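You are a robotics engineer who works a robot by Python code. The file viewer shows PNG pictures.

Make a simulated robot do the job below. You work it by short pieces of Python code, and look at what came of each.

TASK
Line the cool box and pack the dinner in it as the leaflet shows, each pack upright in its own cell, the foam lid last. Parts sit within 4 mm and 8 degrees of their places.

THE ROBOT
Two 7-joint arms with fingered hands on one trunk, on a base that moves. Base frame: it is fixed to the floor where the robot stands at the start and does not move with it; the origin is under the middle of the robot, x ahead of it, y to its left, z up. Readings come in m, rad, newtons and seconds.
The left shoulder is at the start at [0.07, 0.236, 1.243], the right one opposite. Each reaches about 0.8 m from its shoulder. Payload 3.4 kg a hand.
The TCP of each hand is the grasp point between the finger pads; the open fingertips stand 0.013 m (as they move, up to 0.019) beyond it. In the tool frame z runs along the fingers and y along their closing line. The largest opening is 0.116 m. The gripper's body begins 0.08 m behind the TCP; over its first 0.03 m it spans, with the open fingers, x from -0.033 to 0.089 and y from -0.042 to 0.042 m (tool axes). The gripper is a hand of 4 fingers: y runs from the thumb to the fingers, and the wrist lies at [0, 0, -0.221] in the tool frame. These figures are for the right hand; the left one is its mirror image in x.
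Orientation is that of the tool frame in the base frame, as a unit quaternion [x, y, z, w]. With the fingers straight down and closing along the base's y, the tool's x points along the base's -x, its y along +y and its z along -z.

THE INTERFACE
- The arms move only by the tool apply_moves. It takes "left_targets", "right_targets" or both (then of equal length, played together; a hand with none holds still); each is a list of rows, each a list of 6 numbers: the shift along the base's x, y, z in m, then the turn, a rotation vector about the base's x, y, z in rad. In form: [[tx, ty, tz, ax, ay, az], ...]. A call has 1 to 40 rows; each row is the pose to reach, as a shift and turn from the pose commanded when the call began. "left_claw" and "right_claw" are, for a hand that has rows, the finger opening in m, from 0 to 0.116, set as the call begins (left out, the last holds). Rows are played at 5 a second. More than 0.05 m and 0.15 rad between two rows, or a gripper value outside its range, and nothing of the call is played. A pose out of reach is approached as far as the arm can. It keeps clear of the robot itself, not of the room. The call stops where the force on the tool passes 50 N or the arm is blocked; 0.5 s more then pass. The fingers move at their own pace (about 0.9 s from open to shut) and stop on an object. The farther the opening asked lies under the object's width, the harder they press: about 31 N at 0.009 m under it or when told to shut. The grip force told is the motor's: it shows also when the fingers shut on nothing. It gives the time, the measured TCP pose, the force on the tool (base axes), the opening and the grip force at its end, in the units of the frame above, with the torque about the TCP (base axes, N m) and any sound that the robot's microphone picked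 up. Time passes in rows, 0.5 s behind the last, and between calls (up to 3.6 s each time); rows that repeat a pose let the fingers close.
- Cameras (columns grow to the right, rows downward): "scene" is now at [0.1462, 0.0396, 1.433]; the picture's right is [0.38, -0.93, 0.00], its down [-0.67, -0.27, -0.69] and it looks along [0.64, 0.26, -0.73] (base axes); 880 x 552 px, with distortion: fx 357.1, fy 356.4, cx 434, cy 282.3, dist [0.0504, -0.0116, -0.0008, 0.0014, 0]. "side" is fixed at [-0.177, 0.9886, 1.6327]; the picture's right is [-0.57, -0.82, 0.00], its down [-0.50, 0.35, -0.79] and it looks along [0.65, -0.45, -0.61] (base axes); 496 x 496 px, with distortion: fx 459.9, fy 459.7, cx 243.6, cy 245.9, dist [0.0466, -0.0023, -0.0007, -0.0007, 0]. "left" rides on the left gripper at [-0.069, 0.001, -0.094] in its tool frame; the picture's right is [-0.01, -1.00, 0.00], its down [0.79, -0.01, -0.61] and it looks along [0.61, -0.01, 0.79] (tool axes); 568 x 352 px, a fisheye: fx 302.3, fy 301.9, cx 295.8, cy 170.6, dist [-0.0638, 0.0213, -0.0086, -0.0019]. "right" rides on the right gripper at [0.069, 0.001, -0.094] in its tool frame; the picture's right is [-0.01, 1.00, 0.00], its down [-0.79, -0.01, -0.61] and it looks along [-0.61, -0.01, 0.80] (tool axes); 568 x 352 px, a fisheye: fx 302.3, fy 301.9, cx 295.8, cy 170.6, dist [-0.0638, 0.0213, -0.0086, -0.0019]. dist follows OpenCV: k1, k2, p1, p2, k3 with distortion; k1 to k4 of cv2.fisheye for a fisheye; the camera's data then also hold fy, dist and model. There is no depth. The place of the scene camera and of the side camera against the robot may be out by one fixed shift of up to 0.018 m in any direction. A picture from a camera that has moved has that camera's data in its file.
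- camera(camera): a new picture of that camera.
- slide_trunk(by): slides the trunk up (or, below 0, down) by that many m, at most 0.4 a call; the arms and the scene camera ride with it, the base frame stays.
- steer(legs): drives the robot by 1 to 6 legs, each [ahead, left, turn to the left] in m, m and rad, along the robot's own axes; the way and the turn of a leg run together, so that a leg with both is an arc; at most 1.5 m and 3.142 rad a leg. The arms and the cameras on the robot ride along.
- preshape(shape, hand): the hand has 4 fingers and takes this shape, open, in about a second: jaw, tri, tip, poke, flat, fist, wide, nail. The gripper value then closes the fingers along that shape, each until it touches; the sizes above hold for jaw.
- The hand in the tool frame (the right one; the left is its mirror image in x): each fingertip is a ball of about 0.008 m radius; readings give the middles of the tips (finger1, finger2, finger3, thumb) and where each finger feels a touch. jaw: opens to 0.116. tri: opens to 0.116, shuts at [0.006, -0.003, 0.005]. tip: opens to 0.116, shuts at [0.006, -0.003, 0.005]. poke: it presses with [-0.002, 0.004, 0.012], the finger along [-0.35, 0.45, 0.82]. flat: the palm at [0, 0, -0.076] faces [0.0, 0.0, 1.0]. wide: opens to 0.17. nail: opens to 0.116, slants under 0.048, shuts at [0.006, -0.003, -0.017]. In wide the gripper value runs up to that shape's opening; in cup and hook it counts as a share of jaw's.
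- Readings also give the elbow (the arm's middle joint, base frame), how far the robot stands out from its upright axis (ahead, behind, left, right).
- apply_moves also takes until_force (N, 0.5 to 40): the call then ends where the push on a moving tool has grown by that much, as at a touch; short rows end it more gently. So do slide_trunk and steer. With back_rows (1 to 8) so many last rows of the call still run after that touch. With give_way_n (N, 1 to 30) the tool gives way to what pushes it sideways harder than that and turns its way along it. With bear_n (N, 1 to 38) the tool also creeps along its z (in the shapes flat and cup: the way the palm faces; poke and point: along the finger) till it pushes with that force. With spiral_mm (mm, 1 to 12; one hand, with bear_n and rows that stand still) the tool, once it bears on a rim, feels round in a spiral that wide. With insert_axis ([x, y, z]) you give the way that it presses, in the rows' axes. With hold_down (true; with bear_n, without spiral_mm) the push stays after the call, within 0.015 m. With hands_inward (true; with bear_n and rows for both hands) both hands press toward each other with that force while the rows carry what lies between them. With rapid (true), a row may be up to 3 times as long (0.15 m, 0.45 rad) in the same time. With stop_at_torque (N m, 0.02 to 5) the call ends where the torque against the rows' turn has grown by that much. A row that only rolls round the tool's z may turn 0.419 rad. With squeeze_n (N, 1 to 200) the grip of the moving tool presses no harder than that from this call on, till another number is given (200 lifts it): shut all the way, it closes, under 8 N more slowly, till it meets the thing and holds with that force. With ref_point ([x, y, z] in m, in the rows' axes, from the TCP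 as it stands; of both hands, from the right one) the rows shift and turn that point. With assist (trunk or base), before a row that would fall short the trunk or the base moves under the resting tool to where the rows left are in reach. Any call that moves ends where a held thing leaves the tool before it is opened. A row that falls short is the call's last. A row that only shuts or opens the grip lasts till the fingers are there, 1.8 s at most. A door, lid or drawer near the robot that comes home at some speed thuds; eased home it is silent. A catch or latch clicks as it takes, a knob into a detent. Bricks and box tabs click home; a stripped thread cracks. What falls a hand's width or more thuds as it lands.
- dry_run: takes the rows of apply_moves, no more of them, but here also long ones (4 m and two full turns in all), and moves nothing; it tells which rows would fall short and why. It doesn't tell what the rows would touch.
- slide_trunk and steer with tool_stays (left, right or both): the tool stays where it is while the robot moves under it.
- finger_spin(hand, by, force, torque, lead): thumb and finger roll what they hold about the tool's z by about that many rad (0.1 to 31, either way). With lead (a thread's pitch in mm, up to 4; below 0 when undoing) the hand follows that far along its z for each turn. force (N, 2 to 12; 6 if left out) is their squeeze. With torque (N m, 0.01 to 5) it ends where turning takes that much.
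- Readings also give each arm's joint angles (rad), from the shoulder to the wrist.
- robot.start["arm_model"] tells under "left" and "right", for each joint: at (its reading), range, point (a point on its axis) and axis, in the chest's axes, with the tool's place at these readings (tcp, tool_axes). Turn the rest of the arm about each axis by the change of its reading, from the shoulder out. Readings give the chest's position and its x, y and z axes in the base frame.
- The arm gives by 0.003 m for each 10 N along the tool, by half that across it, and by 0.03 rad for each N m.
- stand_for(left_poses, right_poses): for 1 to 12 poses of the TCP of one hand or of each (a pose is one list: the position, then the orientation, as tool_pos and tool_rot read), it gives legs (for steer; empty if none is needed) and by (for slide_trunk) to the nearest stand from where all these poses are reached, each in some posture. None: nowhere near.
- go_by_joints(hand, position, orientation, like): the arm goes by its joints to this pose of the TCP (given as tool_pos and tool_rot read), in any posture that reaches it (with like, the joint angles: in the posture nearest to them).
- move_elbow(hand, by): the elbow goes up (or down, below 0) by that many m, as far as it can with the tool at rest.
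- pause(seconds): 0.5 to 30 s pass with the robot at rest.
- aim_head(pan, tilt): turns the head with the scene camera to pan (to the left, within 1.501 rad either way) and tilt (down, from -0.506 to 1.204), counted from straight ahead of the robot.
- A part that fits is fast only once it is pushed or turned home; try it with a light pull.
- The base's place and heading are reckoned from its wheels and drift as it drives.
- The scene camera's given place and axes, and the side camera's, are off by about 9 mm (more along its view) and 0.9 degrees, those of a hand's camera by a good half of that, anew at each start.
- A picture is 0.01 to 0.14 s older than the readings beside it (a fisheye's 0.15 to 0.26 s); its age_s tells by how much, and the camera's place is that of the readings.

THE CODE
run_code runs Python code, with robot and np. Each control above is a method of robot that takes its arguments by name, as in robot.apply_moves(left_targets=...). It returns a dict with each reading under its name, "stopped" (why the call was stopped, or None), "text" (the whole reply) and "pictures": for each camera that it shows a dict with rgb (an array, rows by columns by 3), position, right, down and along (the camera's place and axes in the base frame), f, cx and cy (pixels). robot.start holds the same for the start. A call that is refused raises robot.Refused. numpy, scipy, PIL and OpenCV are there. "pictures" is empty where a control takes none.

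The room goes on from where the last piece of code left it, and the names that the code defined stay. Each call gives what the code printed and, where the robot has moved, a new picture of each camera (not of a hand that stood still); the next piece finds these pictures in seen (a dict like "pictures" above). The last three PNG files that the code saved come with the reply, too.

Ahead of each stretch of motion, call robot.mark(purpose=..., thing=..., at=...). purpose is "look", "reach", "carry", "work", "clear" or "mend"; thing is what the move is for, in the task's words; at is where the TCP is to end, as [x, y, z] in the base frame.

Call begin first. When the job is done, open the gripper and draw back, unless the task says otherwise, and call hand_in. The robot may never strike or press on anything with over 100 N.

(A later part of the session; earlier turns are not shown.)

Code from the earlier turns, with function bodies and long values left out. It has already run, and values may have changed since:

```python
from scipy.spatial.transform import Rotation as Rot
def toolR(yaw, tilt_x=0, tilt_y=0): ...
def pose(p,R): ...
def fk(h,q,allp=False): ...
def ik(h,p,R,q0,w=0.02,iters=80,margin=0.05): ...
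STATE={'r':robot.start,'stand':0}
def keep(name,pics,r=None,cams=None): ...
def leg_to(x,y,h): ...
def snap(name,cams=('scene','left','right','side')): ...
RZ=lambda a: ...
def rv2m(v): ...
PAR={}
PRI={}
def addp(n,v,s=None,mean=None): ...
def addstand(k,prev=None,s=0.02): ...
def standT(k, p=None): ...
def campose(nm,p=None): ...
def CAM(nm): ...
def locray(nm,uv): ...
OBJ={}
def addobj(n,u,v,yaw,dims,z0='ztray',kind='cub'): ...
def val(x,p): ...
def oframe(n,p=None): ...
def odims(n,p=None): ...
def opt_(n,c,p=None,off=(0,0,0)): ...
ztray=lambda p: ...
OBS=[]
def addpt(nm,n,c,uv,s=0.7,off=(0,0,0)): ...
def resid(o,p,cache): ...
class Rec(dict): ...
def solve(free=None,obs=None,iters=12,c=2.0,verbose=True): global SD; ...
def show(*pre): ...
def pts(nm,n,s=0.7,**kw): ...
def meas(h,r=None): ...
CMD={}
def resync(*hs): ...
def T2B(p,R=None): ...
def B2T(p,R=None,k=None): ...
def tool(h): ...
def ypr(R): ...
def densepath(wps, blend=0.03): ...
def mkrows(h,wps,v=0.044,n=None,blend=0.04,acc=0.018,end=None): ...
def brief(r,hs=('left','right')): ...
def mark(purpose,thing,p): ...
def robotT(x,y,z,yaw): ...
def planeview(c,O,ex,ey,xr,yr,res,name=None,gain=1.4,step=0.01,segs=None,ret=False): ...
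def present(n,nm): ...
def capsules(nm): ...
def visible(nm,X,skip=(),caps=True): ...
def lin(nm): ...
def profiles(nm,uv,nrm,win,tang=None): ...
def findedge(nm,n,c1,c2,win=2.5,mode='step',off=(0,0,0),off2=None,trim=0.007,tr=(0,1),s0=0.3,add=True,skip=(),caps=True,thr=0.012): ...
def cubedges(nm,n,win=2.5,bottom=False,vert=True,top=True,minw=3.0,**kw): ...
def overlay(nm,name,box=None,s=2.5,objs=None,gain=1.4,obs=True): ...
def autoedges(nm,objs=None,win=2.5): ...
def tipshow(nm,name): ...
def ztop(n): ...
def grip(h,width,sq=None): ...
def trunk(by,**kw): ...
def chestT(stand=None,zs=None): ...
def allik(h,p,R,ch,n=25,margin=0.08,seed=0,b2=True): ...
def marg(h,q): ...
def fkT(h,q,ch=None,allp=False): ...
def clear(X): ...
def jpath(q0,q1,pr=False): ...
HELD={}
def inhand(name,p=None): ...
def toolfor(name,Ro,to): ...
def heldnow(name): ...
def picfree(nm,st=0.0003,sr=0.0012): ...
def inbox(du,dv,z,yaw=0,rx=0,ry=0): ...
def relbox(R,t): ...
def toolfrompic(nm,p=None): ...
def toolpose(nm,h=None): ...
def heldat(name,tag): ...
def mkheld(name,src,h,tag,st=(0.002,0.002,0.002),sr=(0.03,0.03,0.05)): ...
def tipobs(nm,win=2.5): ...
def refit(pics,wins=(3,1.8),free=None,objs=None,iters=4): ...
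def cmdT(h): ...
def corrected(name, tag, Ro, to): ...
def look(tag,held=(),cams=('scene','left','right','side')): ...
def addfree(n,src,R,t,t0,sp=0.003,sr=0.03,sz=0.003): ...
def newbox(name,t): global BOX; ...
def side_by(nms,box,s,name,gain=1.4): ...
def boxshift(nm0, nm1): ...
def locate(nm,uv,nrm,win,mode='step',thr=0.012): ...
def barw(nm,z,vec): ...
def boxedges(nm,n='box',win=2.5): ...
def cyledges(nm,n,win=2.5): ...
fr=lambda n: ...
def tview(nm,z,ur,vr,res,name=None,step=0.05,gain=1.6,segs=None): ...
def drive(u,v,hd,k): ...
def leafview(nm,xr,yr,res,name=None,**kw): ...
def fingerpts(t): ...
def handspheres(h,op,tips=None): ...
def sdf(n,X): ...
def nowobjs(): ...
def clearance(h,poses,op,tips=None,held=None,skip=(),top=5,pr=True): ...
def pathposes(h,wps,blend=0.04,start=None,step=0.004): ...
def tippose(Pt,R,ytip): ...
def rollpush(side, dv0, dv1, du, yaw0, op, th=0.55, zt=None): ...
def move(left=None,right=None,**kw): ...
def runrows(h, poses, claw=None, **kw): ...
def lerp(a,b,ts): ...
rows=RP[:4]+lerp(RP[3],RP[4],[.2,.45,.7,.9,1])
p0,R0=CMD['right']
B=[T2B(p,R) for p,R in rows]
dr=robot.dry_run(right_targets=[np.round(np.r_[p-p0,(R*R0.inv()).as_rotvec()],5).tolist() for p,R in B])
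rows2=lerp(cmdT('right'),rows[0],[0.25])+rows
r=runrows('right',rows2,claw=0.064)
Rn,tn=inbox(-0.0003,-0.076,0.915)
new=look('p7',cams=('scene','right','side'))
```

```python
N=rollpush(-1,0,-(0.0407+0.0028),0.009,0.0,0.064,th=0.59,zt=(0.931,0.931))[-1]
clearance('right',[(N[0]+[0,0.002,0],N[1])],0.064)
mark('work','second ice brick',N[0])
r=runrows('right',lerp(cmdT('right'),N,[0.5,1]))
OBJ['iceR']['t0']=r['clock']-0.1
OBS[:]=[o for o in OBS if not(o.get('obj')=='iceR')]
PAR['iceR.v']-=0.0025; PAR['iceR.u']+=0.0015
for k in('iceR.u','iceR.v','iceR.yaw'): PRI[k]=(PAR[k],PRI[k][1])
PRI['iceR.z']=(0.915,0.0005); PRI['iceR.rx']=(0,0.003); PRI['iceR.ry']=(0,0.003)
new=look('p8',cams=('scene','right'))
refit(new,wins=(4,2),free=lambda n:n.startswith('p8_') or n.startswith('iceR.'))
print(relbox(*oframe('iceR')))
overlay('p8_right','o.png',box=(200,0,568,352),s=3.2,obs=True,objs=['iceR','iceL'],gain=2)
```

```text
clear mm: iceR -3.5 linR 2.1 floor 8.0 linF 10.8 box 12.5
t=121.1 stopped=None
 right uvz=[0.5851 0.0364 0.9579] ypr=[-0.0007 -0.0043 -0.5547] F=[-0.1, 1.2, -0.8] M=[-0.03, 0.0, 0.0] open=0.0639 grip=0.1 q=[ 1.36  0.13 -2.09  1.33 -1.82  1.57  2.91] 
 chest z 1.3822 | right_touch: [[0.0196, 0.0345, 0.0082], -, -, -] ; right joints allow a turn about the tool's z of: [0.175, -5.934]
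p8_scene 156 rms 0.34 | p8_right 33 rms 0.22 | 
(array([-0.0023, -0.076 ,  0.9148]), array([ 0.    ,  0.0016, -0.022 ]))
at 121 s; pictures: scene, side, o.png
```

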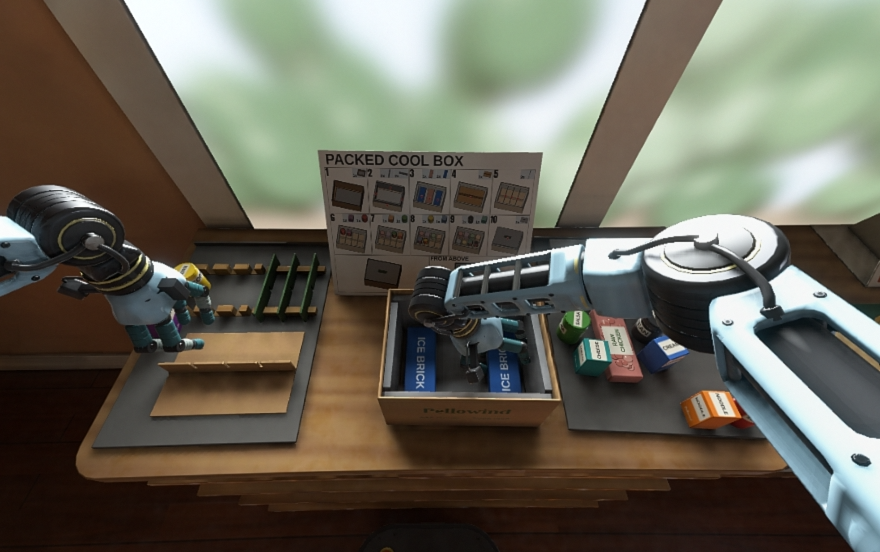

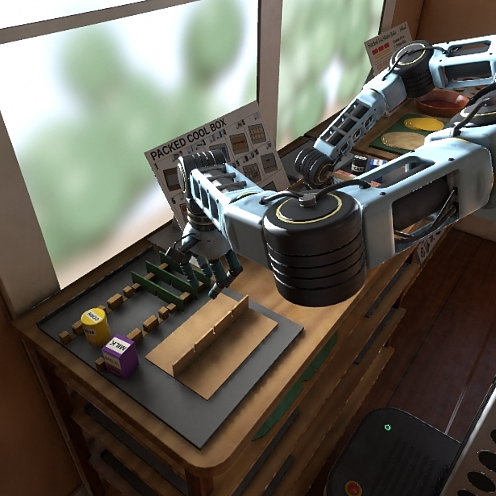

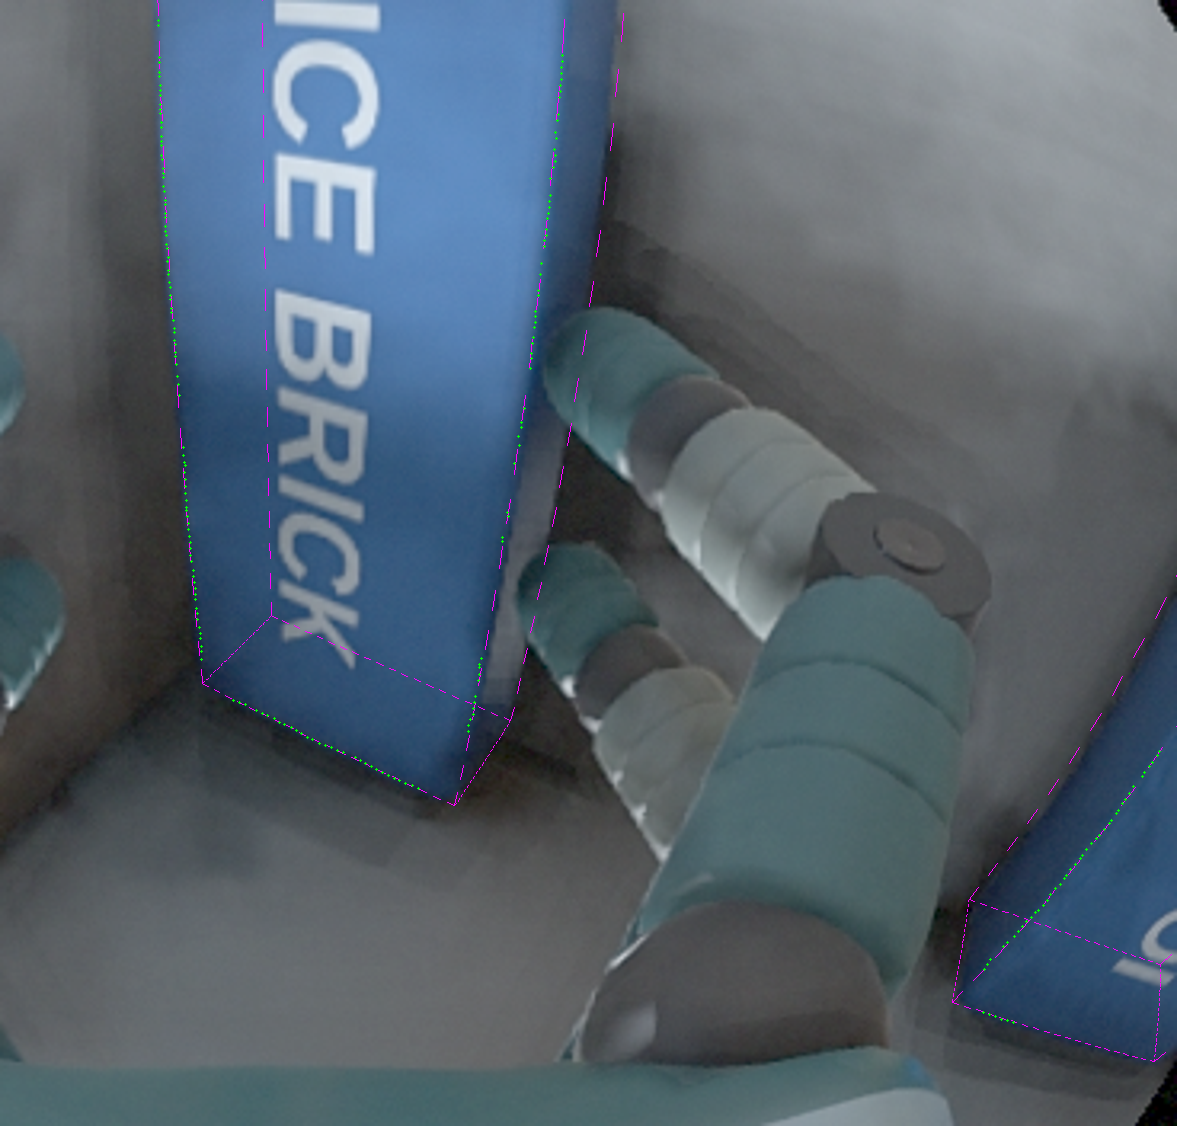

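```python
yc=PAR['chicken.yaw']; Eb=opt_('chicken',(1,0,0)); print(Eb, opt_('lid',(-1,0.4,1)))
ch=chestT(); qn=np.array(STATE['r']['right_joint angles'])
def hookR(lean,yaw=0): return Rot.from_rotvec([0,lean,0])*toolR(np.pi/2+yaw)
for op,lean in((0.116,0.15),(0.105,0.17),(0.095,0.19),(0.085,0.21),(0.064,0.25)):
    R=hookR(lean,yc); ys=np.sign(R.apply([0,1,0])[0])*(op/2+0.008)
    T0=np.array([Eb[0]+0.0108,Eb[1]-0.001,0.926]); p,_=tippose(T0,R,ys)
    W=p+R.apply([0,0,-0.221])
    q,e=ik('right',ch[1].T@(p-ch[0]),ch[1].T@R.as_matrix(),[1.4,0.9,-1.8,1.0,-1.4,1.2,0.4])
    print(op,lean,np.round(W,3),np.round(q,2),'%.4f'%e)
    clearance('right',[(p+[0,0,z],R) for z in np.arange(0,0.08,0.004)],op)
    clearance('right',[(p+[-x,0,0],R) for x in np.arange(0,0.1,0.004)],op,skip=('chicken',))
```

```text
[ 0.7016 -0.1936  0.9076] [ 0.7208 -0.1926  0.919 ]
0.116 0.15 [ 0.681 -0.193  1.159] [ 1.28  0.79 -1.87  1.06 -1.45  1.17  0.28] 0.0000
  clear mm: chicken 2.0 lid 2.9 tray 10.4 cheese 10.4 cream 19.3
  clear mm: lid 2.9 tray 10.4 cheese 10.4 cream 11.2 bean 15.2
0.105 0.17 [ 0.691 -0.193  1.159] [ 1.28  0.75 -1.86  0.98 -1.43  1.21  0.25] 0.0001
  clear mm: chicken 2.8 lid 2.9 cheese 9.7 tray 10.4 cream 16.9
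  clear mm: lid 2.9 cheese 9.7 tray 10.4 cream 13.3 bean 15.1
0.095 0.19 [ 0.701 -0.194  1.158] [ 1.27  0.7  -1.86  0.9  -1.41  1.24  0.21] 0.0001
  clear mm: chicken 2.8 lid 2.9 cheese 9.1 tray 10.4 cream 14.6
  clear mm: lid 2.9 cheese 9.1 tray 10.4 cream 14.3 bean 14.9
0.085 0.21 [ 0.71  -0.194  1.158] [ 1.26  0.65 -1.85  0.8  -1.38  1.27  0.16] 0.0001
  clear mm: chicken 2.8 lid 2.9 tray 10.4 cheese 11.2 cream 14.4
  clear mm: lid 2.9 cheese 9.3 tray 10.4 cream 14.0 bean 14.8
0.064 0.25 [ 0.73  -0.194  1.155] [ 1.22  0.5  -1.84  0.52 -1.34  1.34  0.03] 0.0001
  clear mm: chicken 2.8 lid 2.9 tray 10.3 cream 22.0 cheese 22.8
  clear mm: lid 2.9 cheese 9.7 tray 10.3 cream 13.8 bean 14.7
at 121 s; pictures: none, as the robot has not moved
```

```python
OPH,LEAN=0.10,0.18
RH=hookR(LEAN,yc); ys=np.sign(RH.apply([0,1,0])[0])*(OPH/2+0.008)
T0=np.array([Eb[0]+0.0108,Eb[1]-0.001,0.926]); PH,_=tippose(T0,RH,ys)
p0,R0=cmdT('right')
wps=[(p0+[0,0.012,0.01],R0),(p0+[0,0.04,0.14],toolR(0.1)),(np.array([0.625,-0.10,1.10]),hookR(0.1,-0.5)),(PH+[0,-0.0,0.12],RH),(PH+[0,0,0.065],RH)]
bl=[0.01,0.05,0.05,0.04]
P_=pathposes('right',wps,blend=bl); clearance('right',P_[4:],0.064)
r=move(right=wps,blend=bl,dry=True)
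if 'every row is in reach' in r['text']:
    mark('reach','raw chicken',PH)
    r=move(right=wps,blend=bl)
    new=look('r6',cams=('scene','right','side'))
    refit(new,free=lambda n:n.startswith('r6_') or n.split('.')[0] in('cheese','salsa','lid','iceL','iceR','chicken'))
    for n in ['cheese','salsa','lid','chicken']:
        R,t=oframe(n); print(n,np.round(t,4),np.round(Rot.from_matrix(R).as_euler('xyz'),3))
    print(relbox(*oframe('iceL')),relbox(*oframe('iceR')))
    overlay('r6_right','o.png',s=2.4,obs=False); overlay('r6_scene','o2.png',box=(370,270,580,440),s=6,obs=True,gain=2)
```

```text
clear mm: iceR 8.7 linR 11.0 box 18.0 floor 18.9 linF 21.0
19 rows: every row is in reach
right fingertips at the last pose, as now bent (base frame): [[0.652, -0.025, 1.01], [0.642, 0.012, 1.008], [0.718, 0.033, 0.994], [0.728, -0.003, 0.994]]
t=126.1 stopped=None
 right uvz=[ 0.6567 -0.1914  1.0063] ypr=[ 1.5504 -0.1774 -0.003 ] F=[-0.1, 0.1, 0.3] M=[-0.01, 0.0, 0.0] open=0.0639 grip=0.0 q=[ 1.39  0.85 -1.82  1.16 -1.47  1.34  0.32] 
 chest z 1.3829 | right joints allow a turn about the tool's z of: [2.618, -3.316]
r6_scene 279 rms 0.38 | r6_right 129 rms 0.68 | r6_side 99 rms 0.23 | 
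cheese [ 0.5889 -0.1314  0.9076] [ 0.     0.    -0.109]
salsa [ 0.6549 -0.112   0.9076] [0. 0. 0.]
lid [ 0.8133 -0.2458  0.9076] [ 0.     0.    -0.018]
chicken [ 0.6287 -0.1921  0.9076] [ 0.     0.    -0.019]
(array([-0.0017,  0.0757,  0.9148]), array([-0.    , -0.    ,  0.0041])) (array([-0.0027, -0.0759,  0.915 ]), array([ 0.0005,  0.0003, -0.0206]))
at 126 s; pictures: scene, right, side, o.png, o2.png
```

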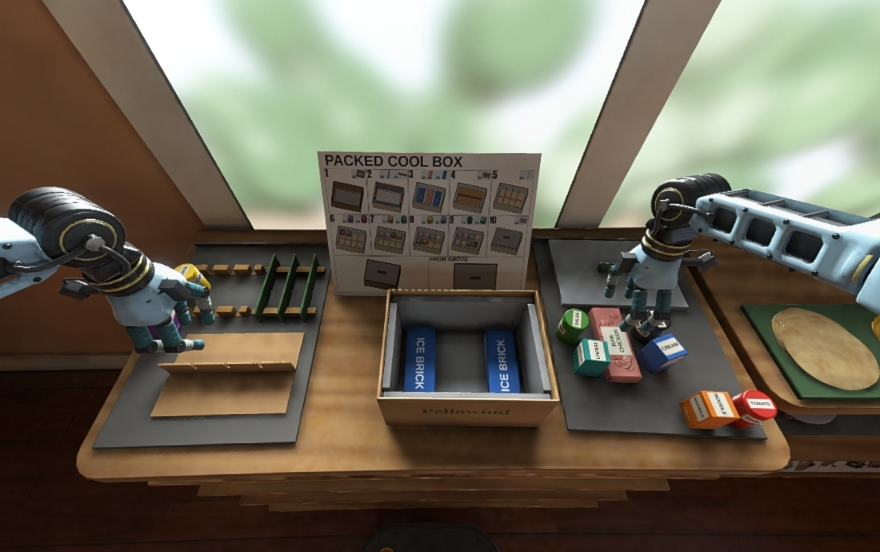

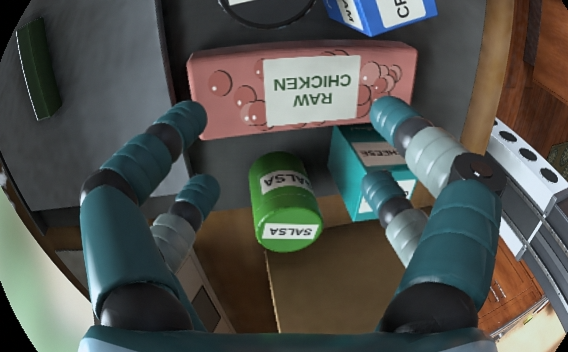

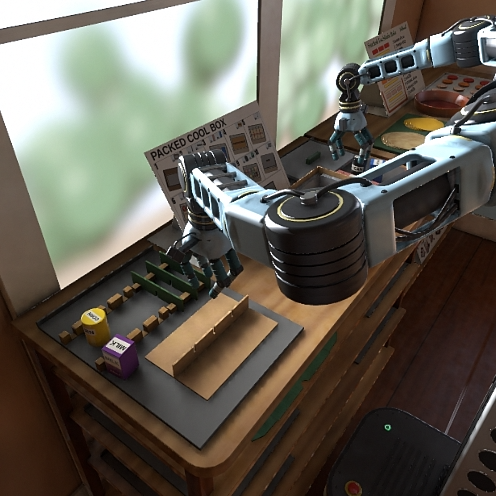

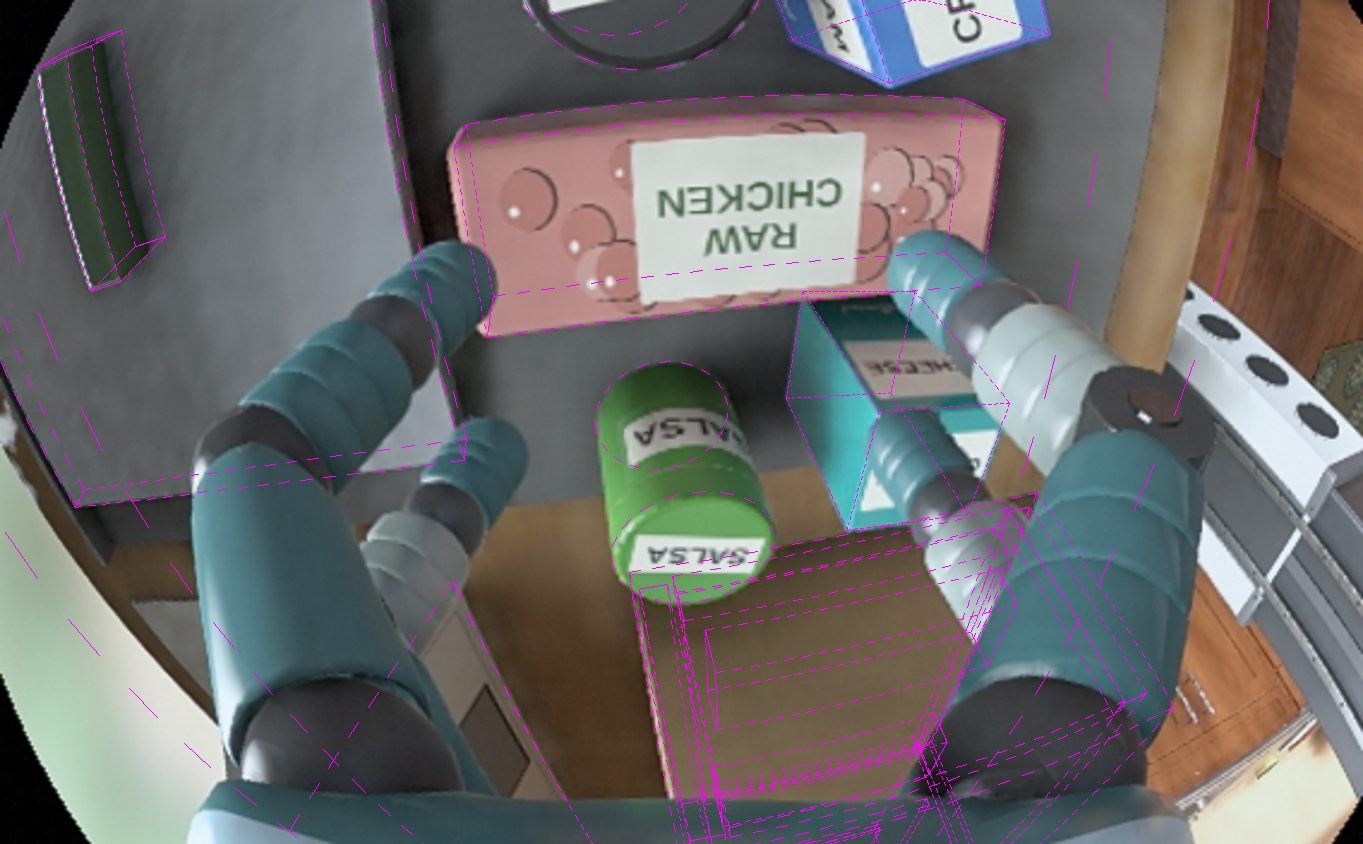

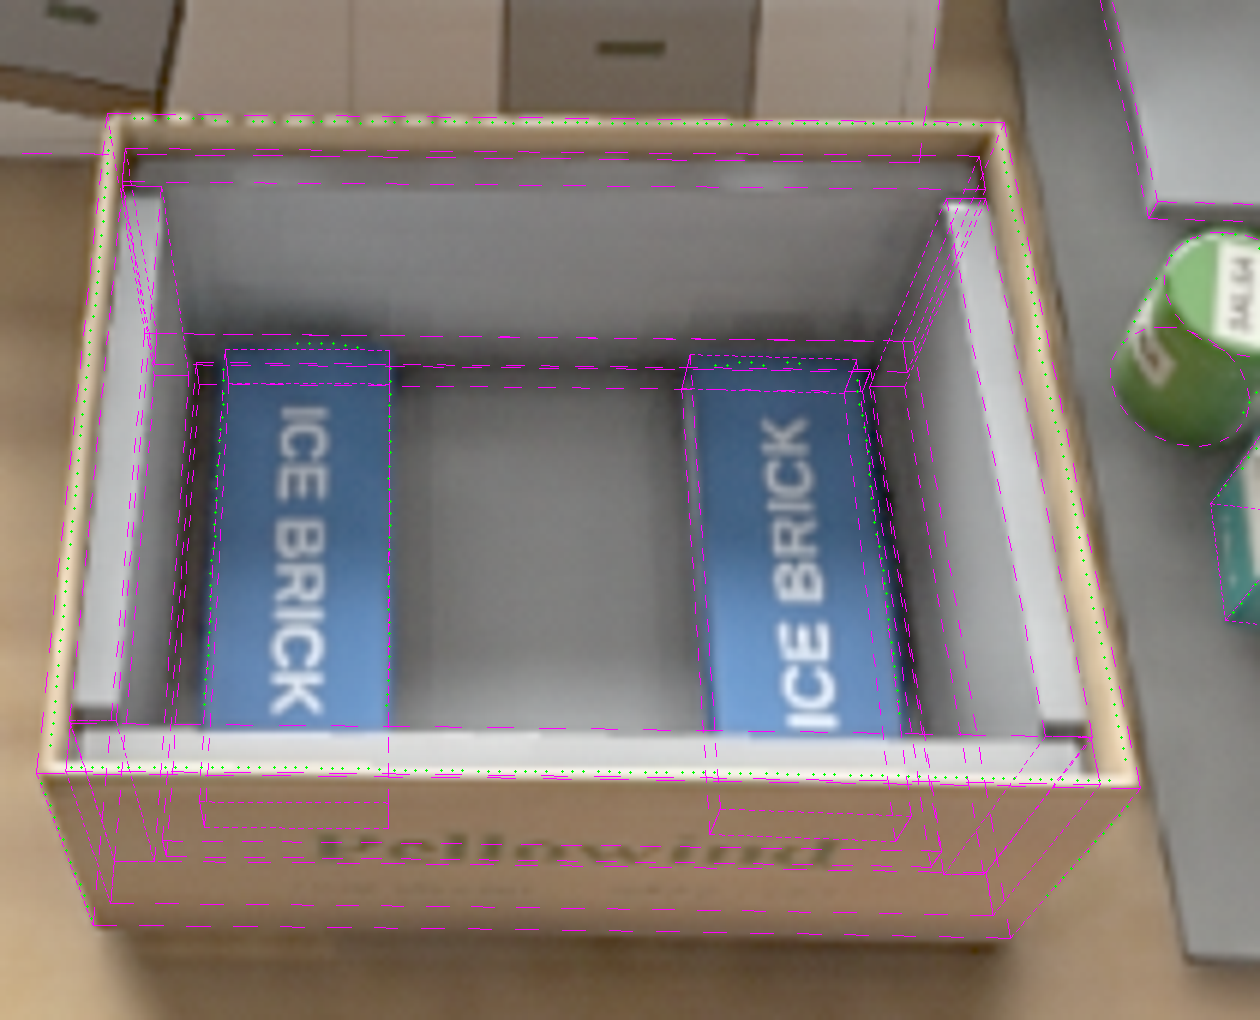

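```python
def seg(h,start,wps,v=0.044,blend=0.04,acc=0.018,end=None,n=None):
    keep=CMD[h]; CMD[h]=T2B(*start)
    try: rows=mkrows(h,[T2B(p,R) for p,R in wps],v,n,blend,acc,end); p0,R0=CMD[h]
    finally: CMD[h]=keep
    return [B2T(p0+y[:3],Rot.from_rotvec(y[3:])*R0) for y in rows]
def dryrows(h,poses):
    p0,R0=CMD[h]; B=[T2B(p,R) for p,R in poses]
    r=robot.dry_run(**{h+'_targets':[np.round(np.r_[p-p0,(R*R0.inv()).as_rotvec()],5).tolist() for p,R in B]}); print(len(poses),'rows:',r['text'].split('\n')[0]); return 'every row is in reach' in r['text']
Eb=opt_('chicken',(1,0,0)); T0=np.array([Eb[0]+0.011,Eb[1]-0.0005,0.926]); PH,_=tippose(T0,RH,ys)
DR=0.0975+0.0023
PE=PH+[-DR,0.0008,-0.003]
s1=seg('right',cmdT('right'),[(PH+[0,0,0.03],RH),(PH,RH)],v=0.025,acc=0.012,end=0.005)
s2=seg('right',(PH,RH),[(PH+[-0.02,0,-0.002],RH),(PE,RH)],v=0.024,acc=0.008,end=0.005)
Hc=(np.array([0.533,-0.192,0.995]),toolR(0))
w3=[(PE+[0.004,0,0.012],RH),(PE+[-0.008,0,0.062],hookR(0.12,-0.1)),Hc]
s3=seg('right',(PE,RH),w3,blend=[0.008,0.03])
print(len(s1),len(s2),len(s3))
clearance('right',pathposes('right',[(PH+[0,0,0.03],RH),(PH,RH)]),OPH)
clearance('right',pathposes('right',[(PE,RH)]+w3,start=(PH,RH),blend=[0.001,0.008,0.03]),OPH,skip=('chicken',))
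dryrows('right',s1+s2+s3)
```

```text
6 8 15
  clear mm: lid 3.0 chicken 3.0 cheese 9.0 tray 10.4 cream 16.0
  clear mm: lid 3.0 tray 7.5 cheese 9.0 cream 9.9 bean 16.0
29 rows: every row is in reach
at 126 s; pictures: scene, side
```

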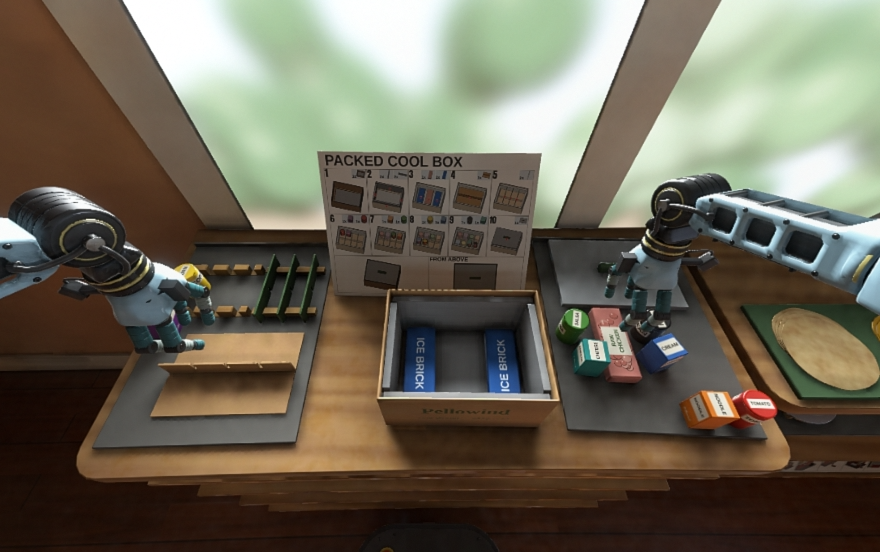

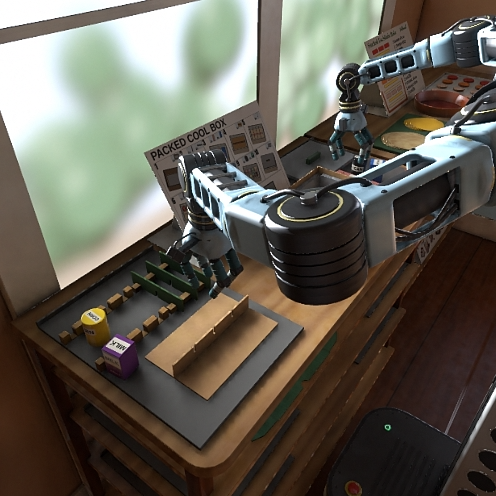

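```python
mark('reach','raw chicken',PH)
r=runrows('right',s1,claw=OPH)
if not r['stopped'] and np.linalg.norm(r['right_ft_force'])<3:
    mark('work','raw chicken',PE)
    r=runrows('right',s2+s3)
    OBJ['chicken']['t1']=r['clock']-3
    addfree('chick2','chicken',RZ(yc),np.array([0.531,-0.191,0.9076]),r['clock']-0.1,sp=0.005,sz=0.0003)
    PRI['chick2.rx']=(0,0.002); PRI['chick2.ry']=(0,0.002)
    new=look('r7',cams=('scene','right','side'))
    refit(new,wins=(5,3,1.8),free=lambda n:n.startswith('r7_') or n.split('.')[0] in('chick2',))
    R,t=oframe('chick2'); print(np.round(t,4),np.round(Rot.from_matrix(R).as_euler('xyz'),3))
    overlay('r7_right','o.png',s=2.4,obs=False); overlay('r7_scene','o2.png',box=(540,270,790,450),s=5,obs=True,gain=1.6)
```

```text
t=127.6 stopped=None
 right uvz=[ 0.656  -0.191   0.9409] ypr=[ 1.5504 -0.1774 -0.003 ] F=[0.3, -0.5, 0.3] M=[0.01, -0.03, 0.01] open=0.1000 grip=0.0 q=[ 1.25  0.74 -1.82  0.96 -1.46  1.23  0.25] 
 chest z 1.3829 | right joints allow a turn about the tool's z of: [2.793, -3.142]
t=132.6 stopped=None
 right uvz=[ 0.5331 -0.1913  0.9948] ypr=[ 0.0035 -0.0006 -0.004 ] F=[-0.1, 0.2, -0.1] M=[0.01, 0.0, -0.01] open=0.1001 grip=0.0 q=[ 1.37  1.38 -1.87  1.95 -1.82  1.12  2.22] 
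 chest z 1.3798 | right joints allow a turn about the tool's z of: [0.698, -5.236]
r7_scene 241 rms 0.30 | r7_right 198 rms 0.76 | r7_side 104 rms 0.25 | 
[ 0.5313 -0.1917  0.9078] [-0.     0.001 -0.038]
at 133 s; pictures: scene, right, side, o.png, o2.png
```

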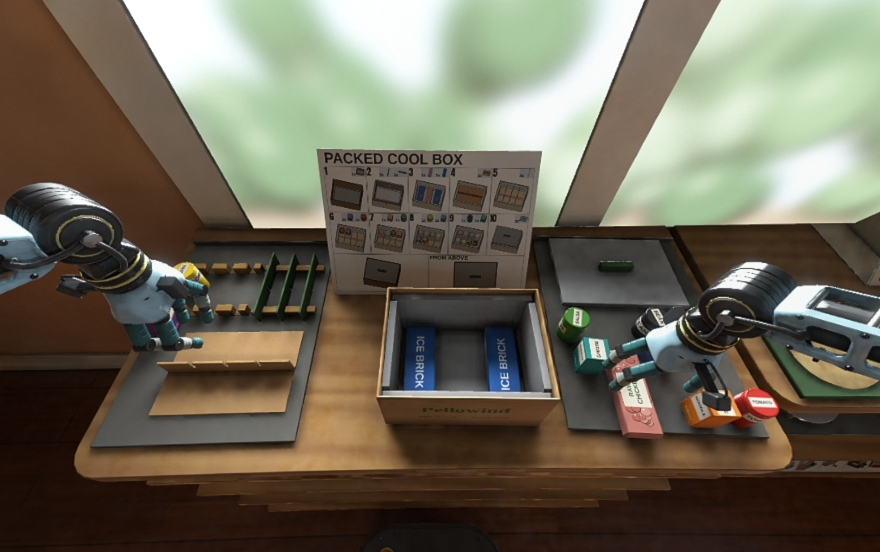

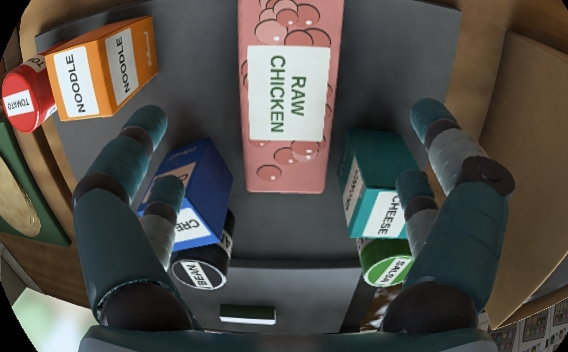

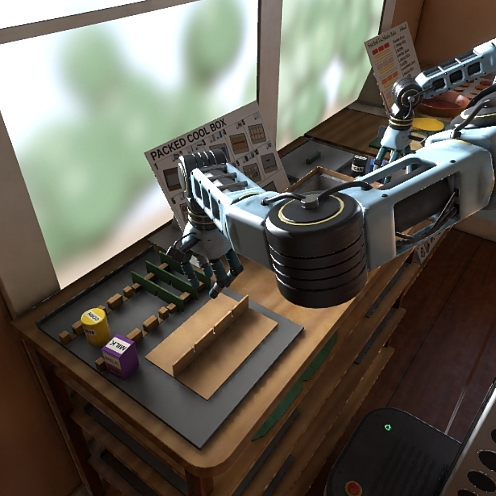

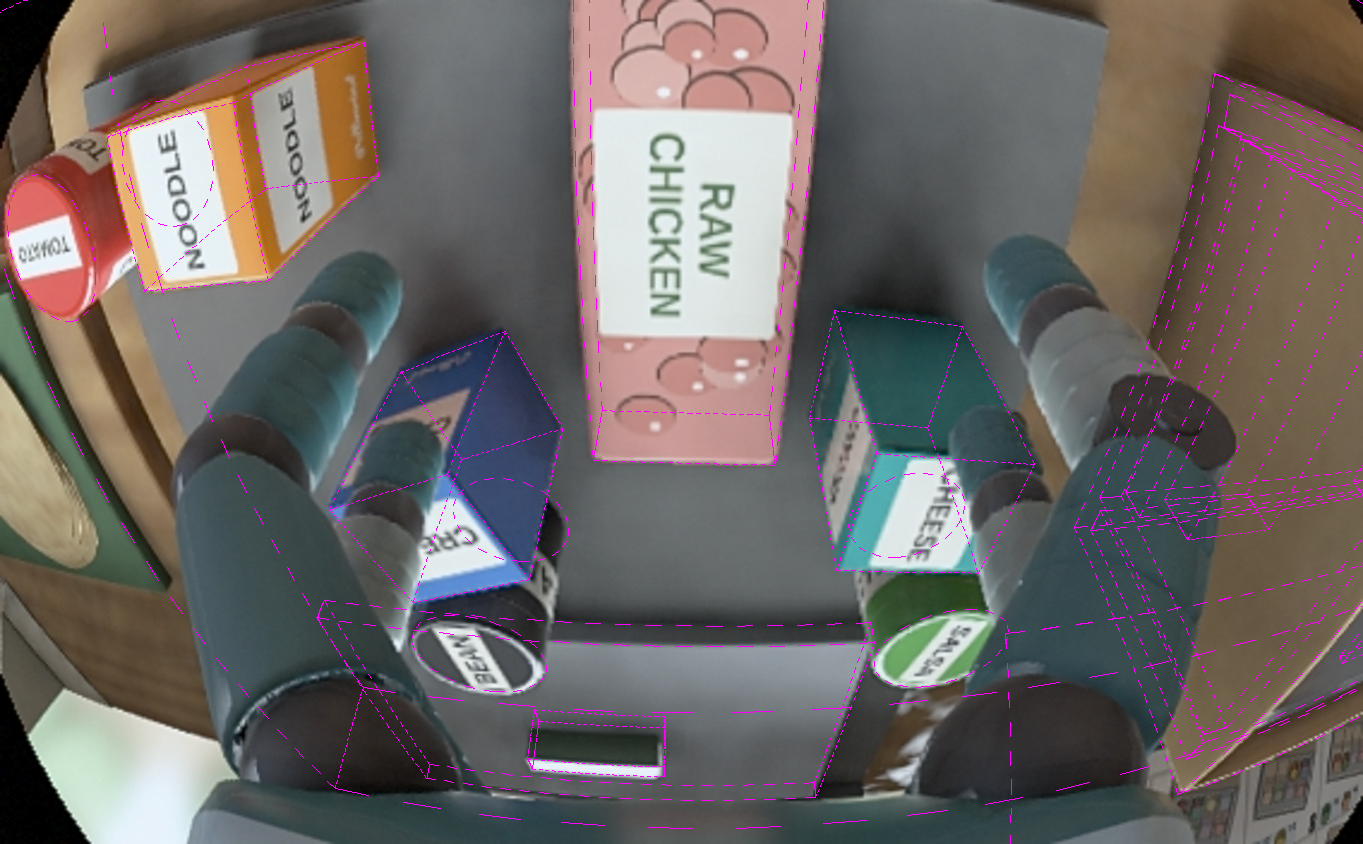

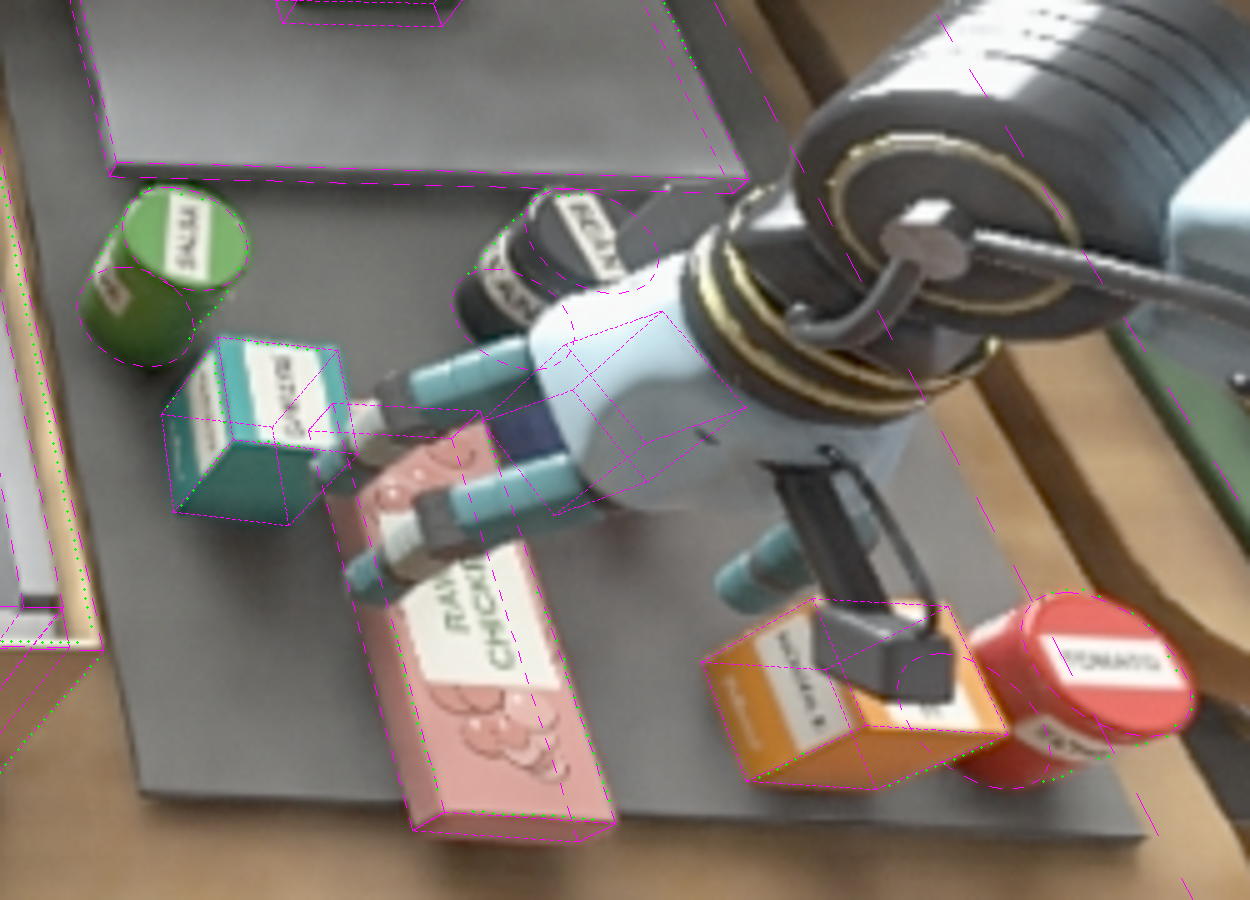

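```python
yc2=PAR['chick2.yaw']; G=opt_('chick2',(0,0,1),off=(0.0,0,-0.0015)); RG=toolR(yc2)
wps=[(G+[0,0,0.035],RG),(G,RG)]
c=clearance('right',pathposes('right',wps,blend=0.02),0.066)
if min(c.values())>0.002:
    mark('reach','raw chicken',G)
    r=move(right=wps,rclaw=0.066,v=0.03,acc=0.010,end=0.006,blend=0.02)
    look('g8',cams=('right',))
    mkheld('H7','chick2','right','g8')
    r=grip('right',0.0,20)
    OBJ['chick2']['t1']=r['clock']-1
    print(HELD['H7'])
```

```text
clear mm: cheese 4.4 chick2 6.1 tray 10.0 cream 13.5 noodle 23.6
t=134.2 stopped=None
 right uvz=[ 0.5326 -0.1897  0.9308] ypr=[-0.0367 -0.0026 -0.0036] F=[-0.1, -0.2, -0.1] M=[-0.03, -0.01, -0.01] open=0.0656 grip=0.1 q=[ 1.24  1.25 -1.93  1.79 -1.87  0.95  2.28] 
 chest z 1.3843 | right joints allow a turn about the tool's z of: [0.698, -5.236]
t=135.4 stopped=None
 right uvz=[ 0.5314 -0.1908  0.9302] ypr=[-0.0367 -0.0026 -0.0036] F=[0.0, -0.1, 0.6] M=[0.02, 0.02, 0.03] open=0.0505 grip=19.8 q=[ 1.24  1.25 -1.93  1.79 -1.87  0.95  2.28] 
 chest z 1.3843 | left_mean force: [-0.21, 0.06, 0.25] ; right_mean force: [0.26, -0.15, -0.23] ; right_touch: [[0.0188, 0.0282, 0.0045], [-0.019, 0.0281, 0.0053], [-0.0191, -0.0276, 0.0048], [0.0189, -0.0281, 0.0041]] ; right joints allow a turn about the tool's z of: [0.698, -5.236]
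 tips [[0.0186, 0.0327, 0.004], [-0.0195, 0.033, 0.0047], [-0.0196, -0.0329, 0.0053], [0.0188, -0.0331, 0.0044]]
{'h': 'right', 'src': 'chick2', 'Rrel': array([[-1.    , -0.0038,  0.0026],
       [-0.0038,  1.    , -0.0021],
       [-0.0026, -0.0021, -1.    ]]), 'tcp': array([0.0003, 0.001 , 0.0217])}
at 135 s; pictures: scene, right, side
```

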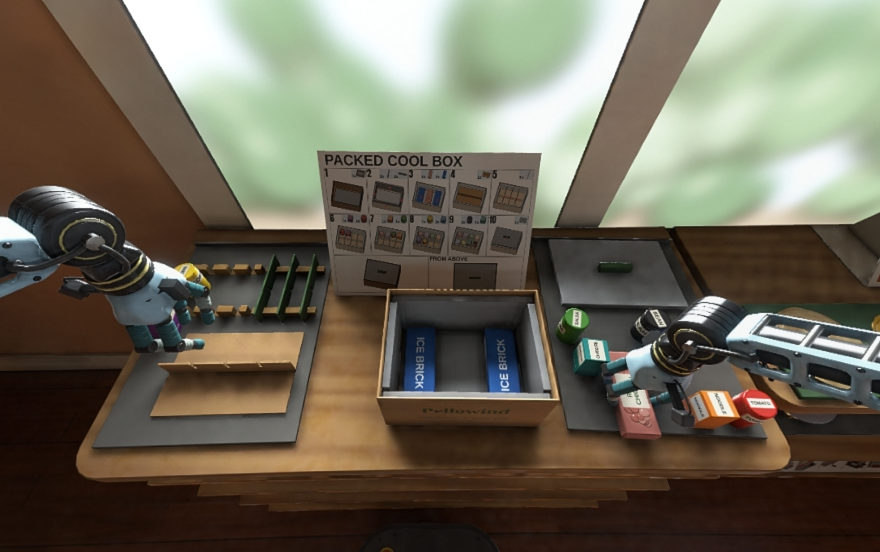

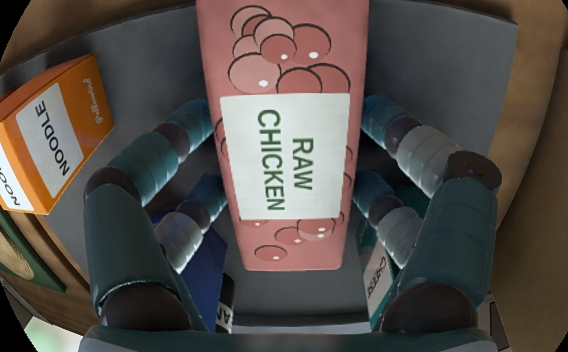

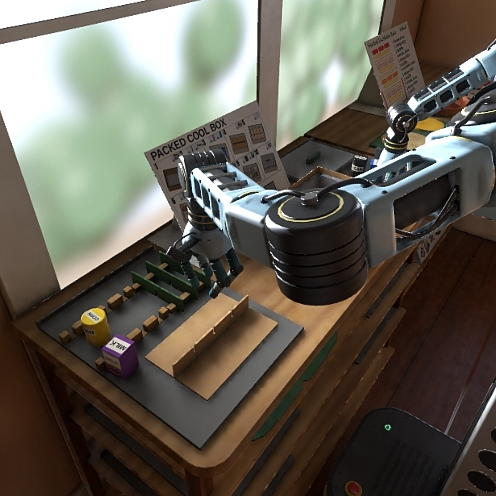

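```python
HELD['H7']['tcp'][1]=0.0
Hp=toolfor('H7',*inbox(0,0,1.028))
p0,R0=cmdT('right')
wps=[(p0+[0,0,0.16],R0),(np.array([Hp[0][0],Hp[0][1]-0.02,1.09]),Hp[1]),Hp]
c=clearance('right',pathposes('right',wps,blend=[0.09,0.04]),0.050,held='H7',top=7)
if min(v for k,v in c.items() if 'tray' not in k)>0.003:
    mark('carry','raw chicken',toolfor('H7',*inbox(0,0,0.915))[0])
    r=move(right=wps,blend=[0.09,0.04])
    new=look('h8',held=['H7'],cams=('scene','right','side'))
    refit(new,free=lambda n:n.startswith('h8_') or n.startswith('H7.'))
    print([ (k,round(PAR[k],4)) for k in PAR if k.startswith('H7.')])
    print(relbox(*oframe('H7@h8')))
    overlay('h8_right','o.png',s=2.4,obs=True); overlay('h8_scene','o2.png',box=(360,220,640,440),s=4,obs=True)
```

```text
clear mm: *tray 1.0 cheese 4.2 tray 10.0 *linB 11.8 *linF 12.1 *cheese 13.6 cream 13.8
t=139.3 stopped=None
 right uvz=[0.5751 0.1114 1.0496] ypr=[ 0.0035 -0.0048 -0.0053] F=[-0.4, 0.0, -1.9] M=[0.04, -0.03, 0.01] open=0.0498 grip=20.1 q=[ 1.45  0.49 -1.77  1.77 -1.73  1.35  2.89] 
 chest z 1.3807 | right_touch: [[0.0192, 0.0279, 0.004], [-0.0192, 0.0278, 0.0051], [-0.0183, -0.0279, 0.0045], [0.0186, -0.0276, 0.0049]] ; right joints allow a turn about the tool's z of: [0.175, -5.76]
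h8_scene 265 rms 0.36 | h8_right 148 rms 0.49 | h8_side 94 rms 0.23 | 
[('H7.dx', np.float64(0.0011)), ('H7.ax', np.float64(0.0066)), ('H7.dy', np.float64(0.0005)), ('H7.ay', np.float64(0.0082)), ('H7.dz', np.float64(-0.0001)), ('H7.az', np.float64(0.0025))]
(array([0.0007, 0.0014, 1.0274]), array([0.0018, 0.0056, 0.005 ]))
at 139 s; pictures: scene, right, side, o.png, o2.png
```

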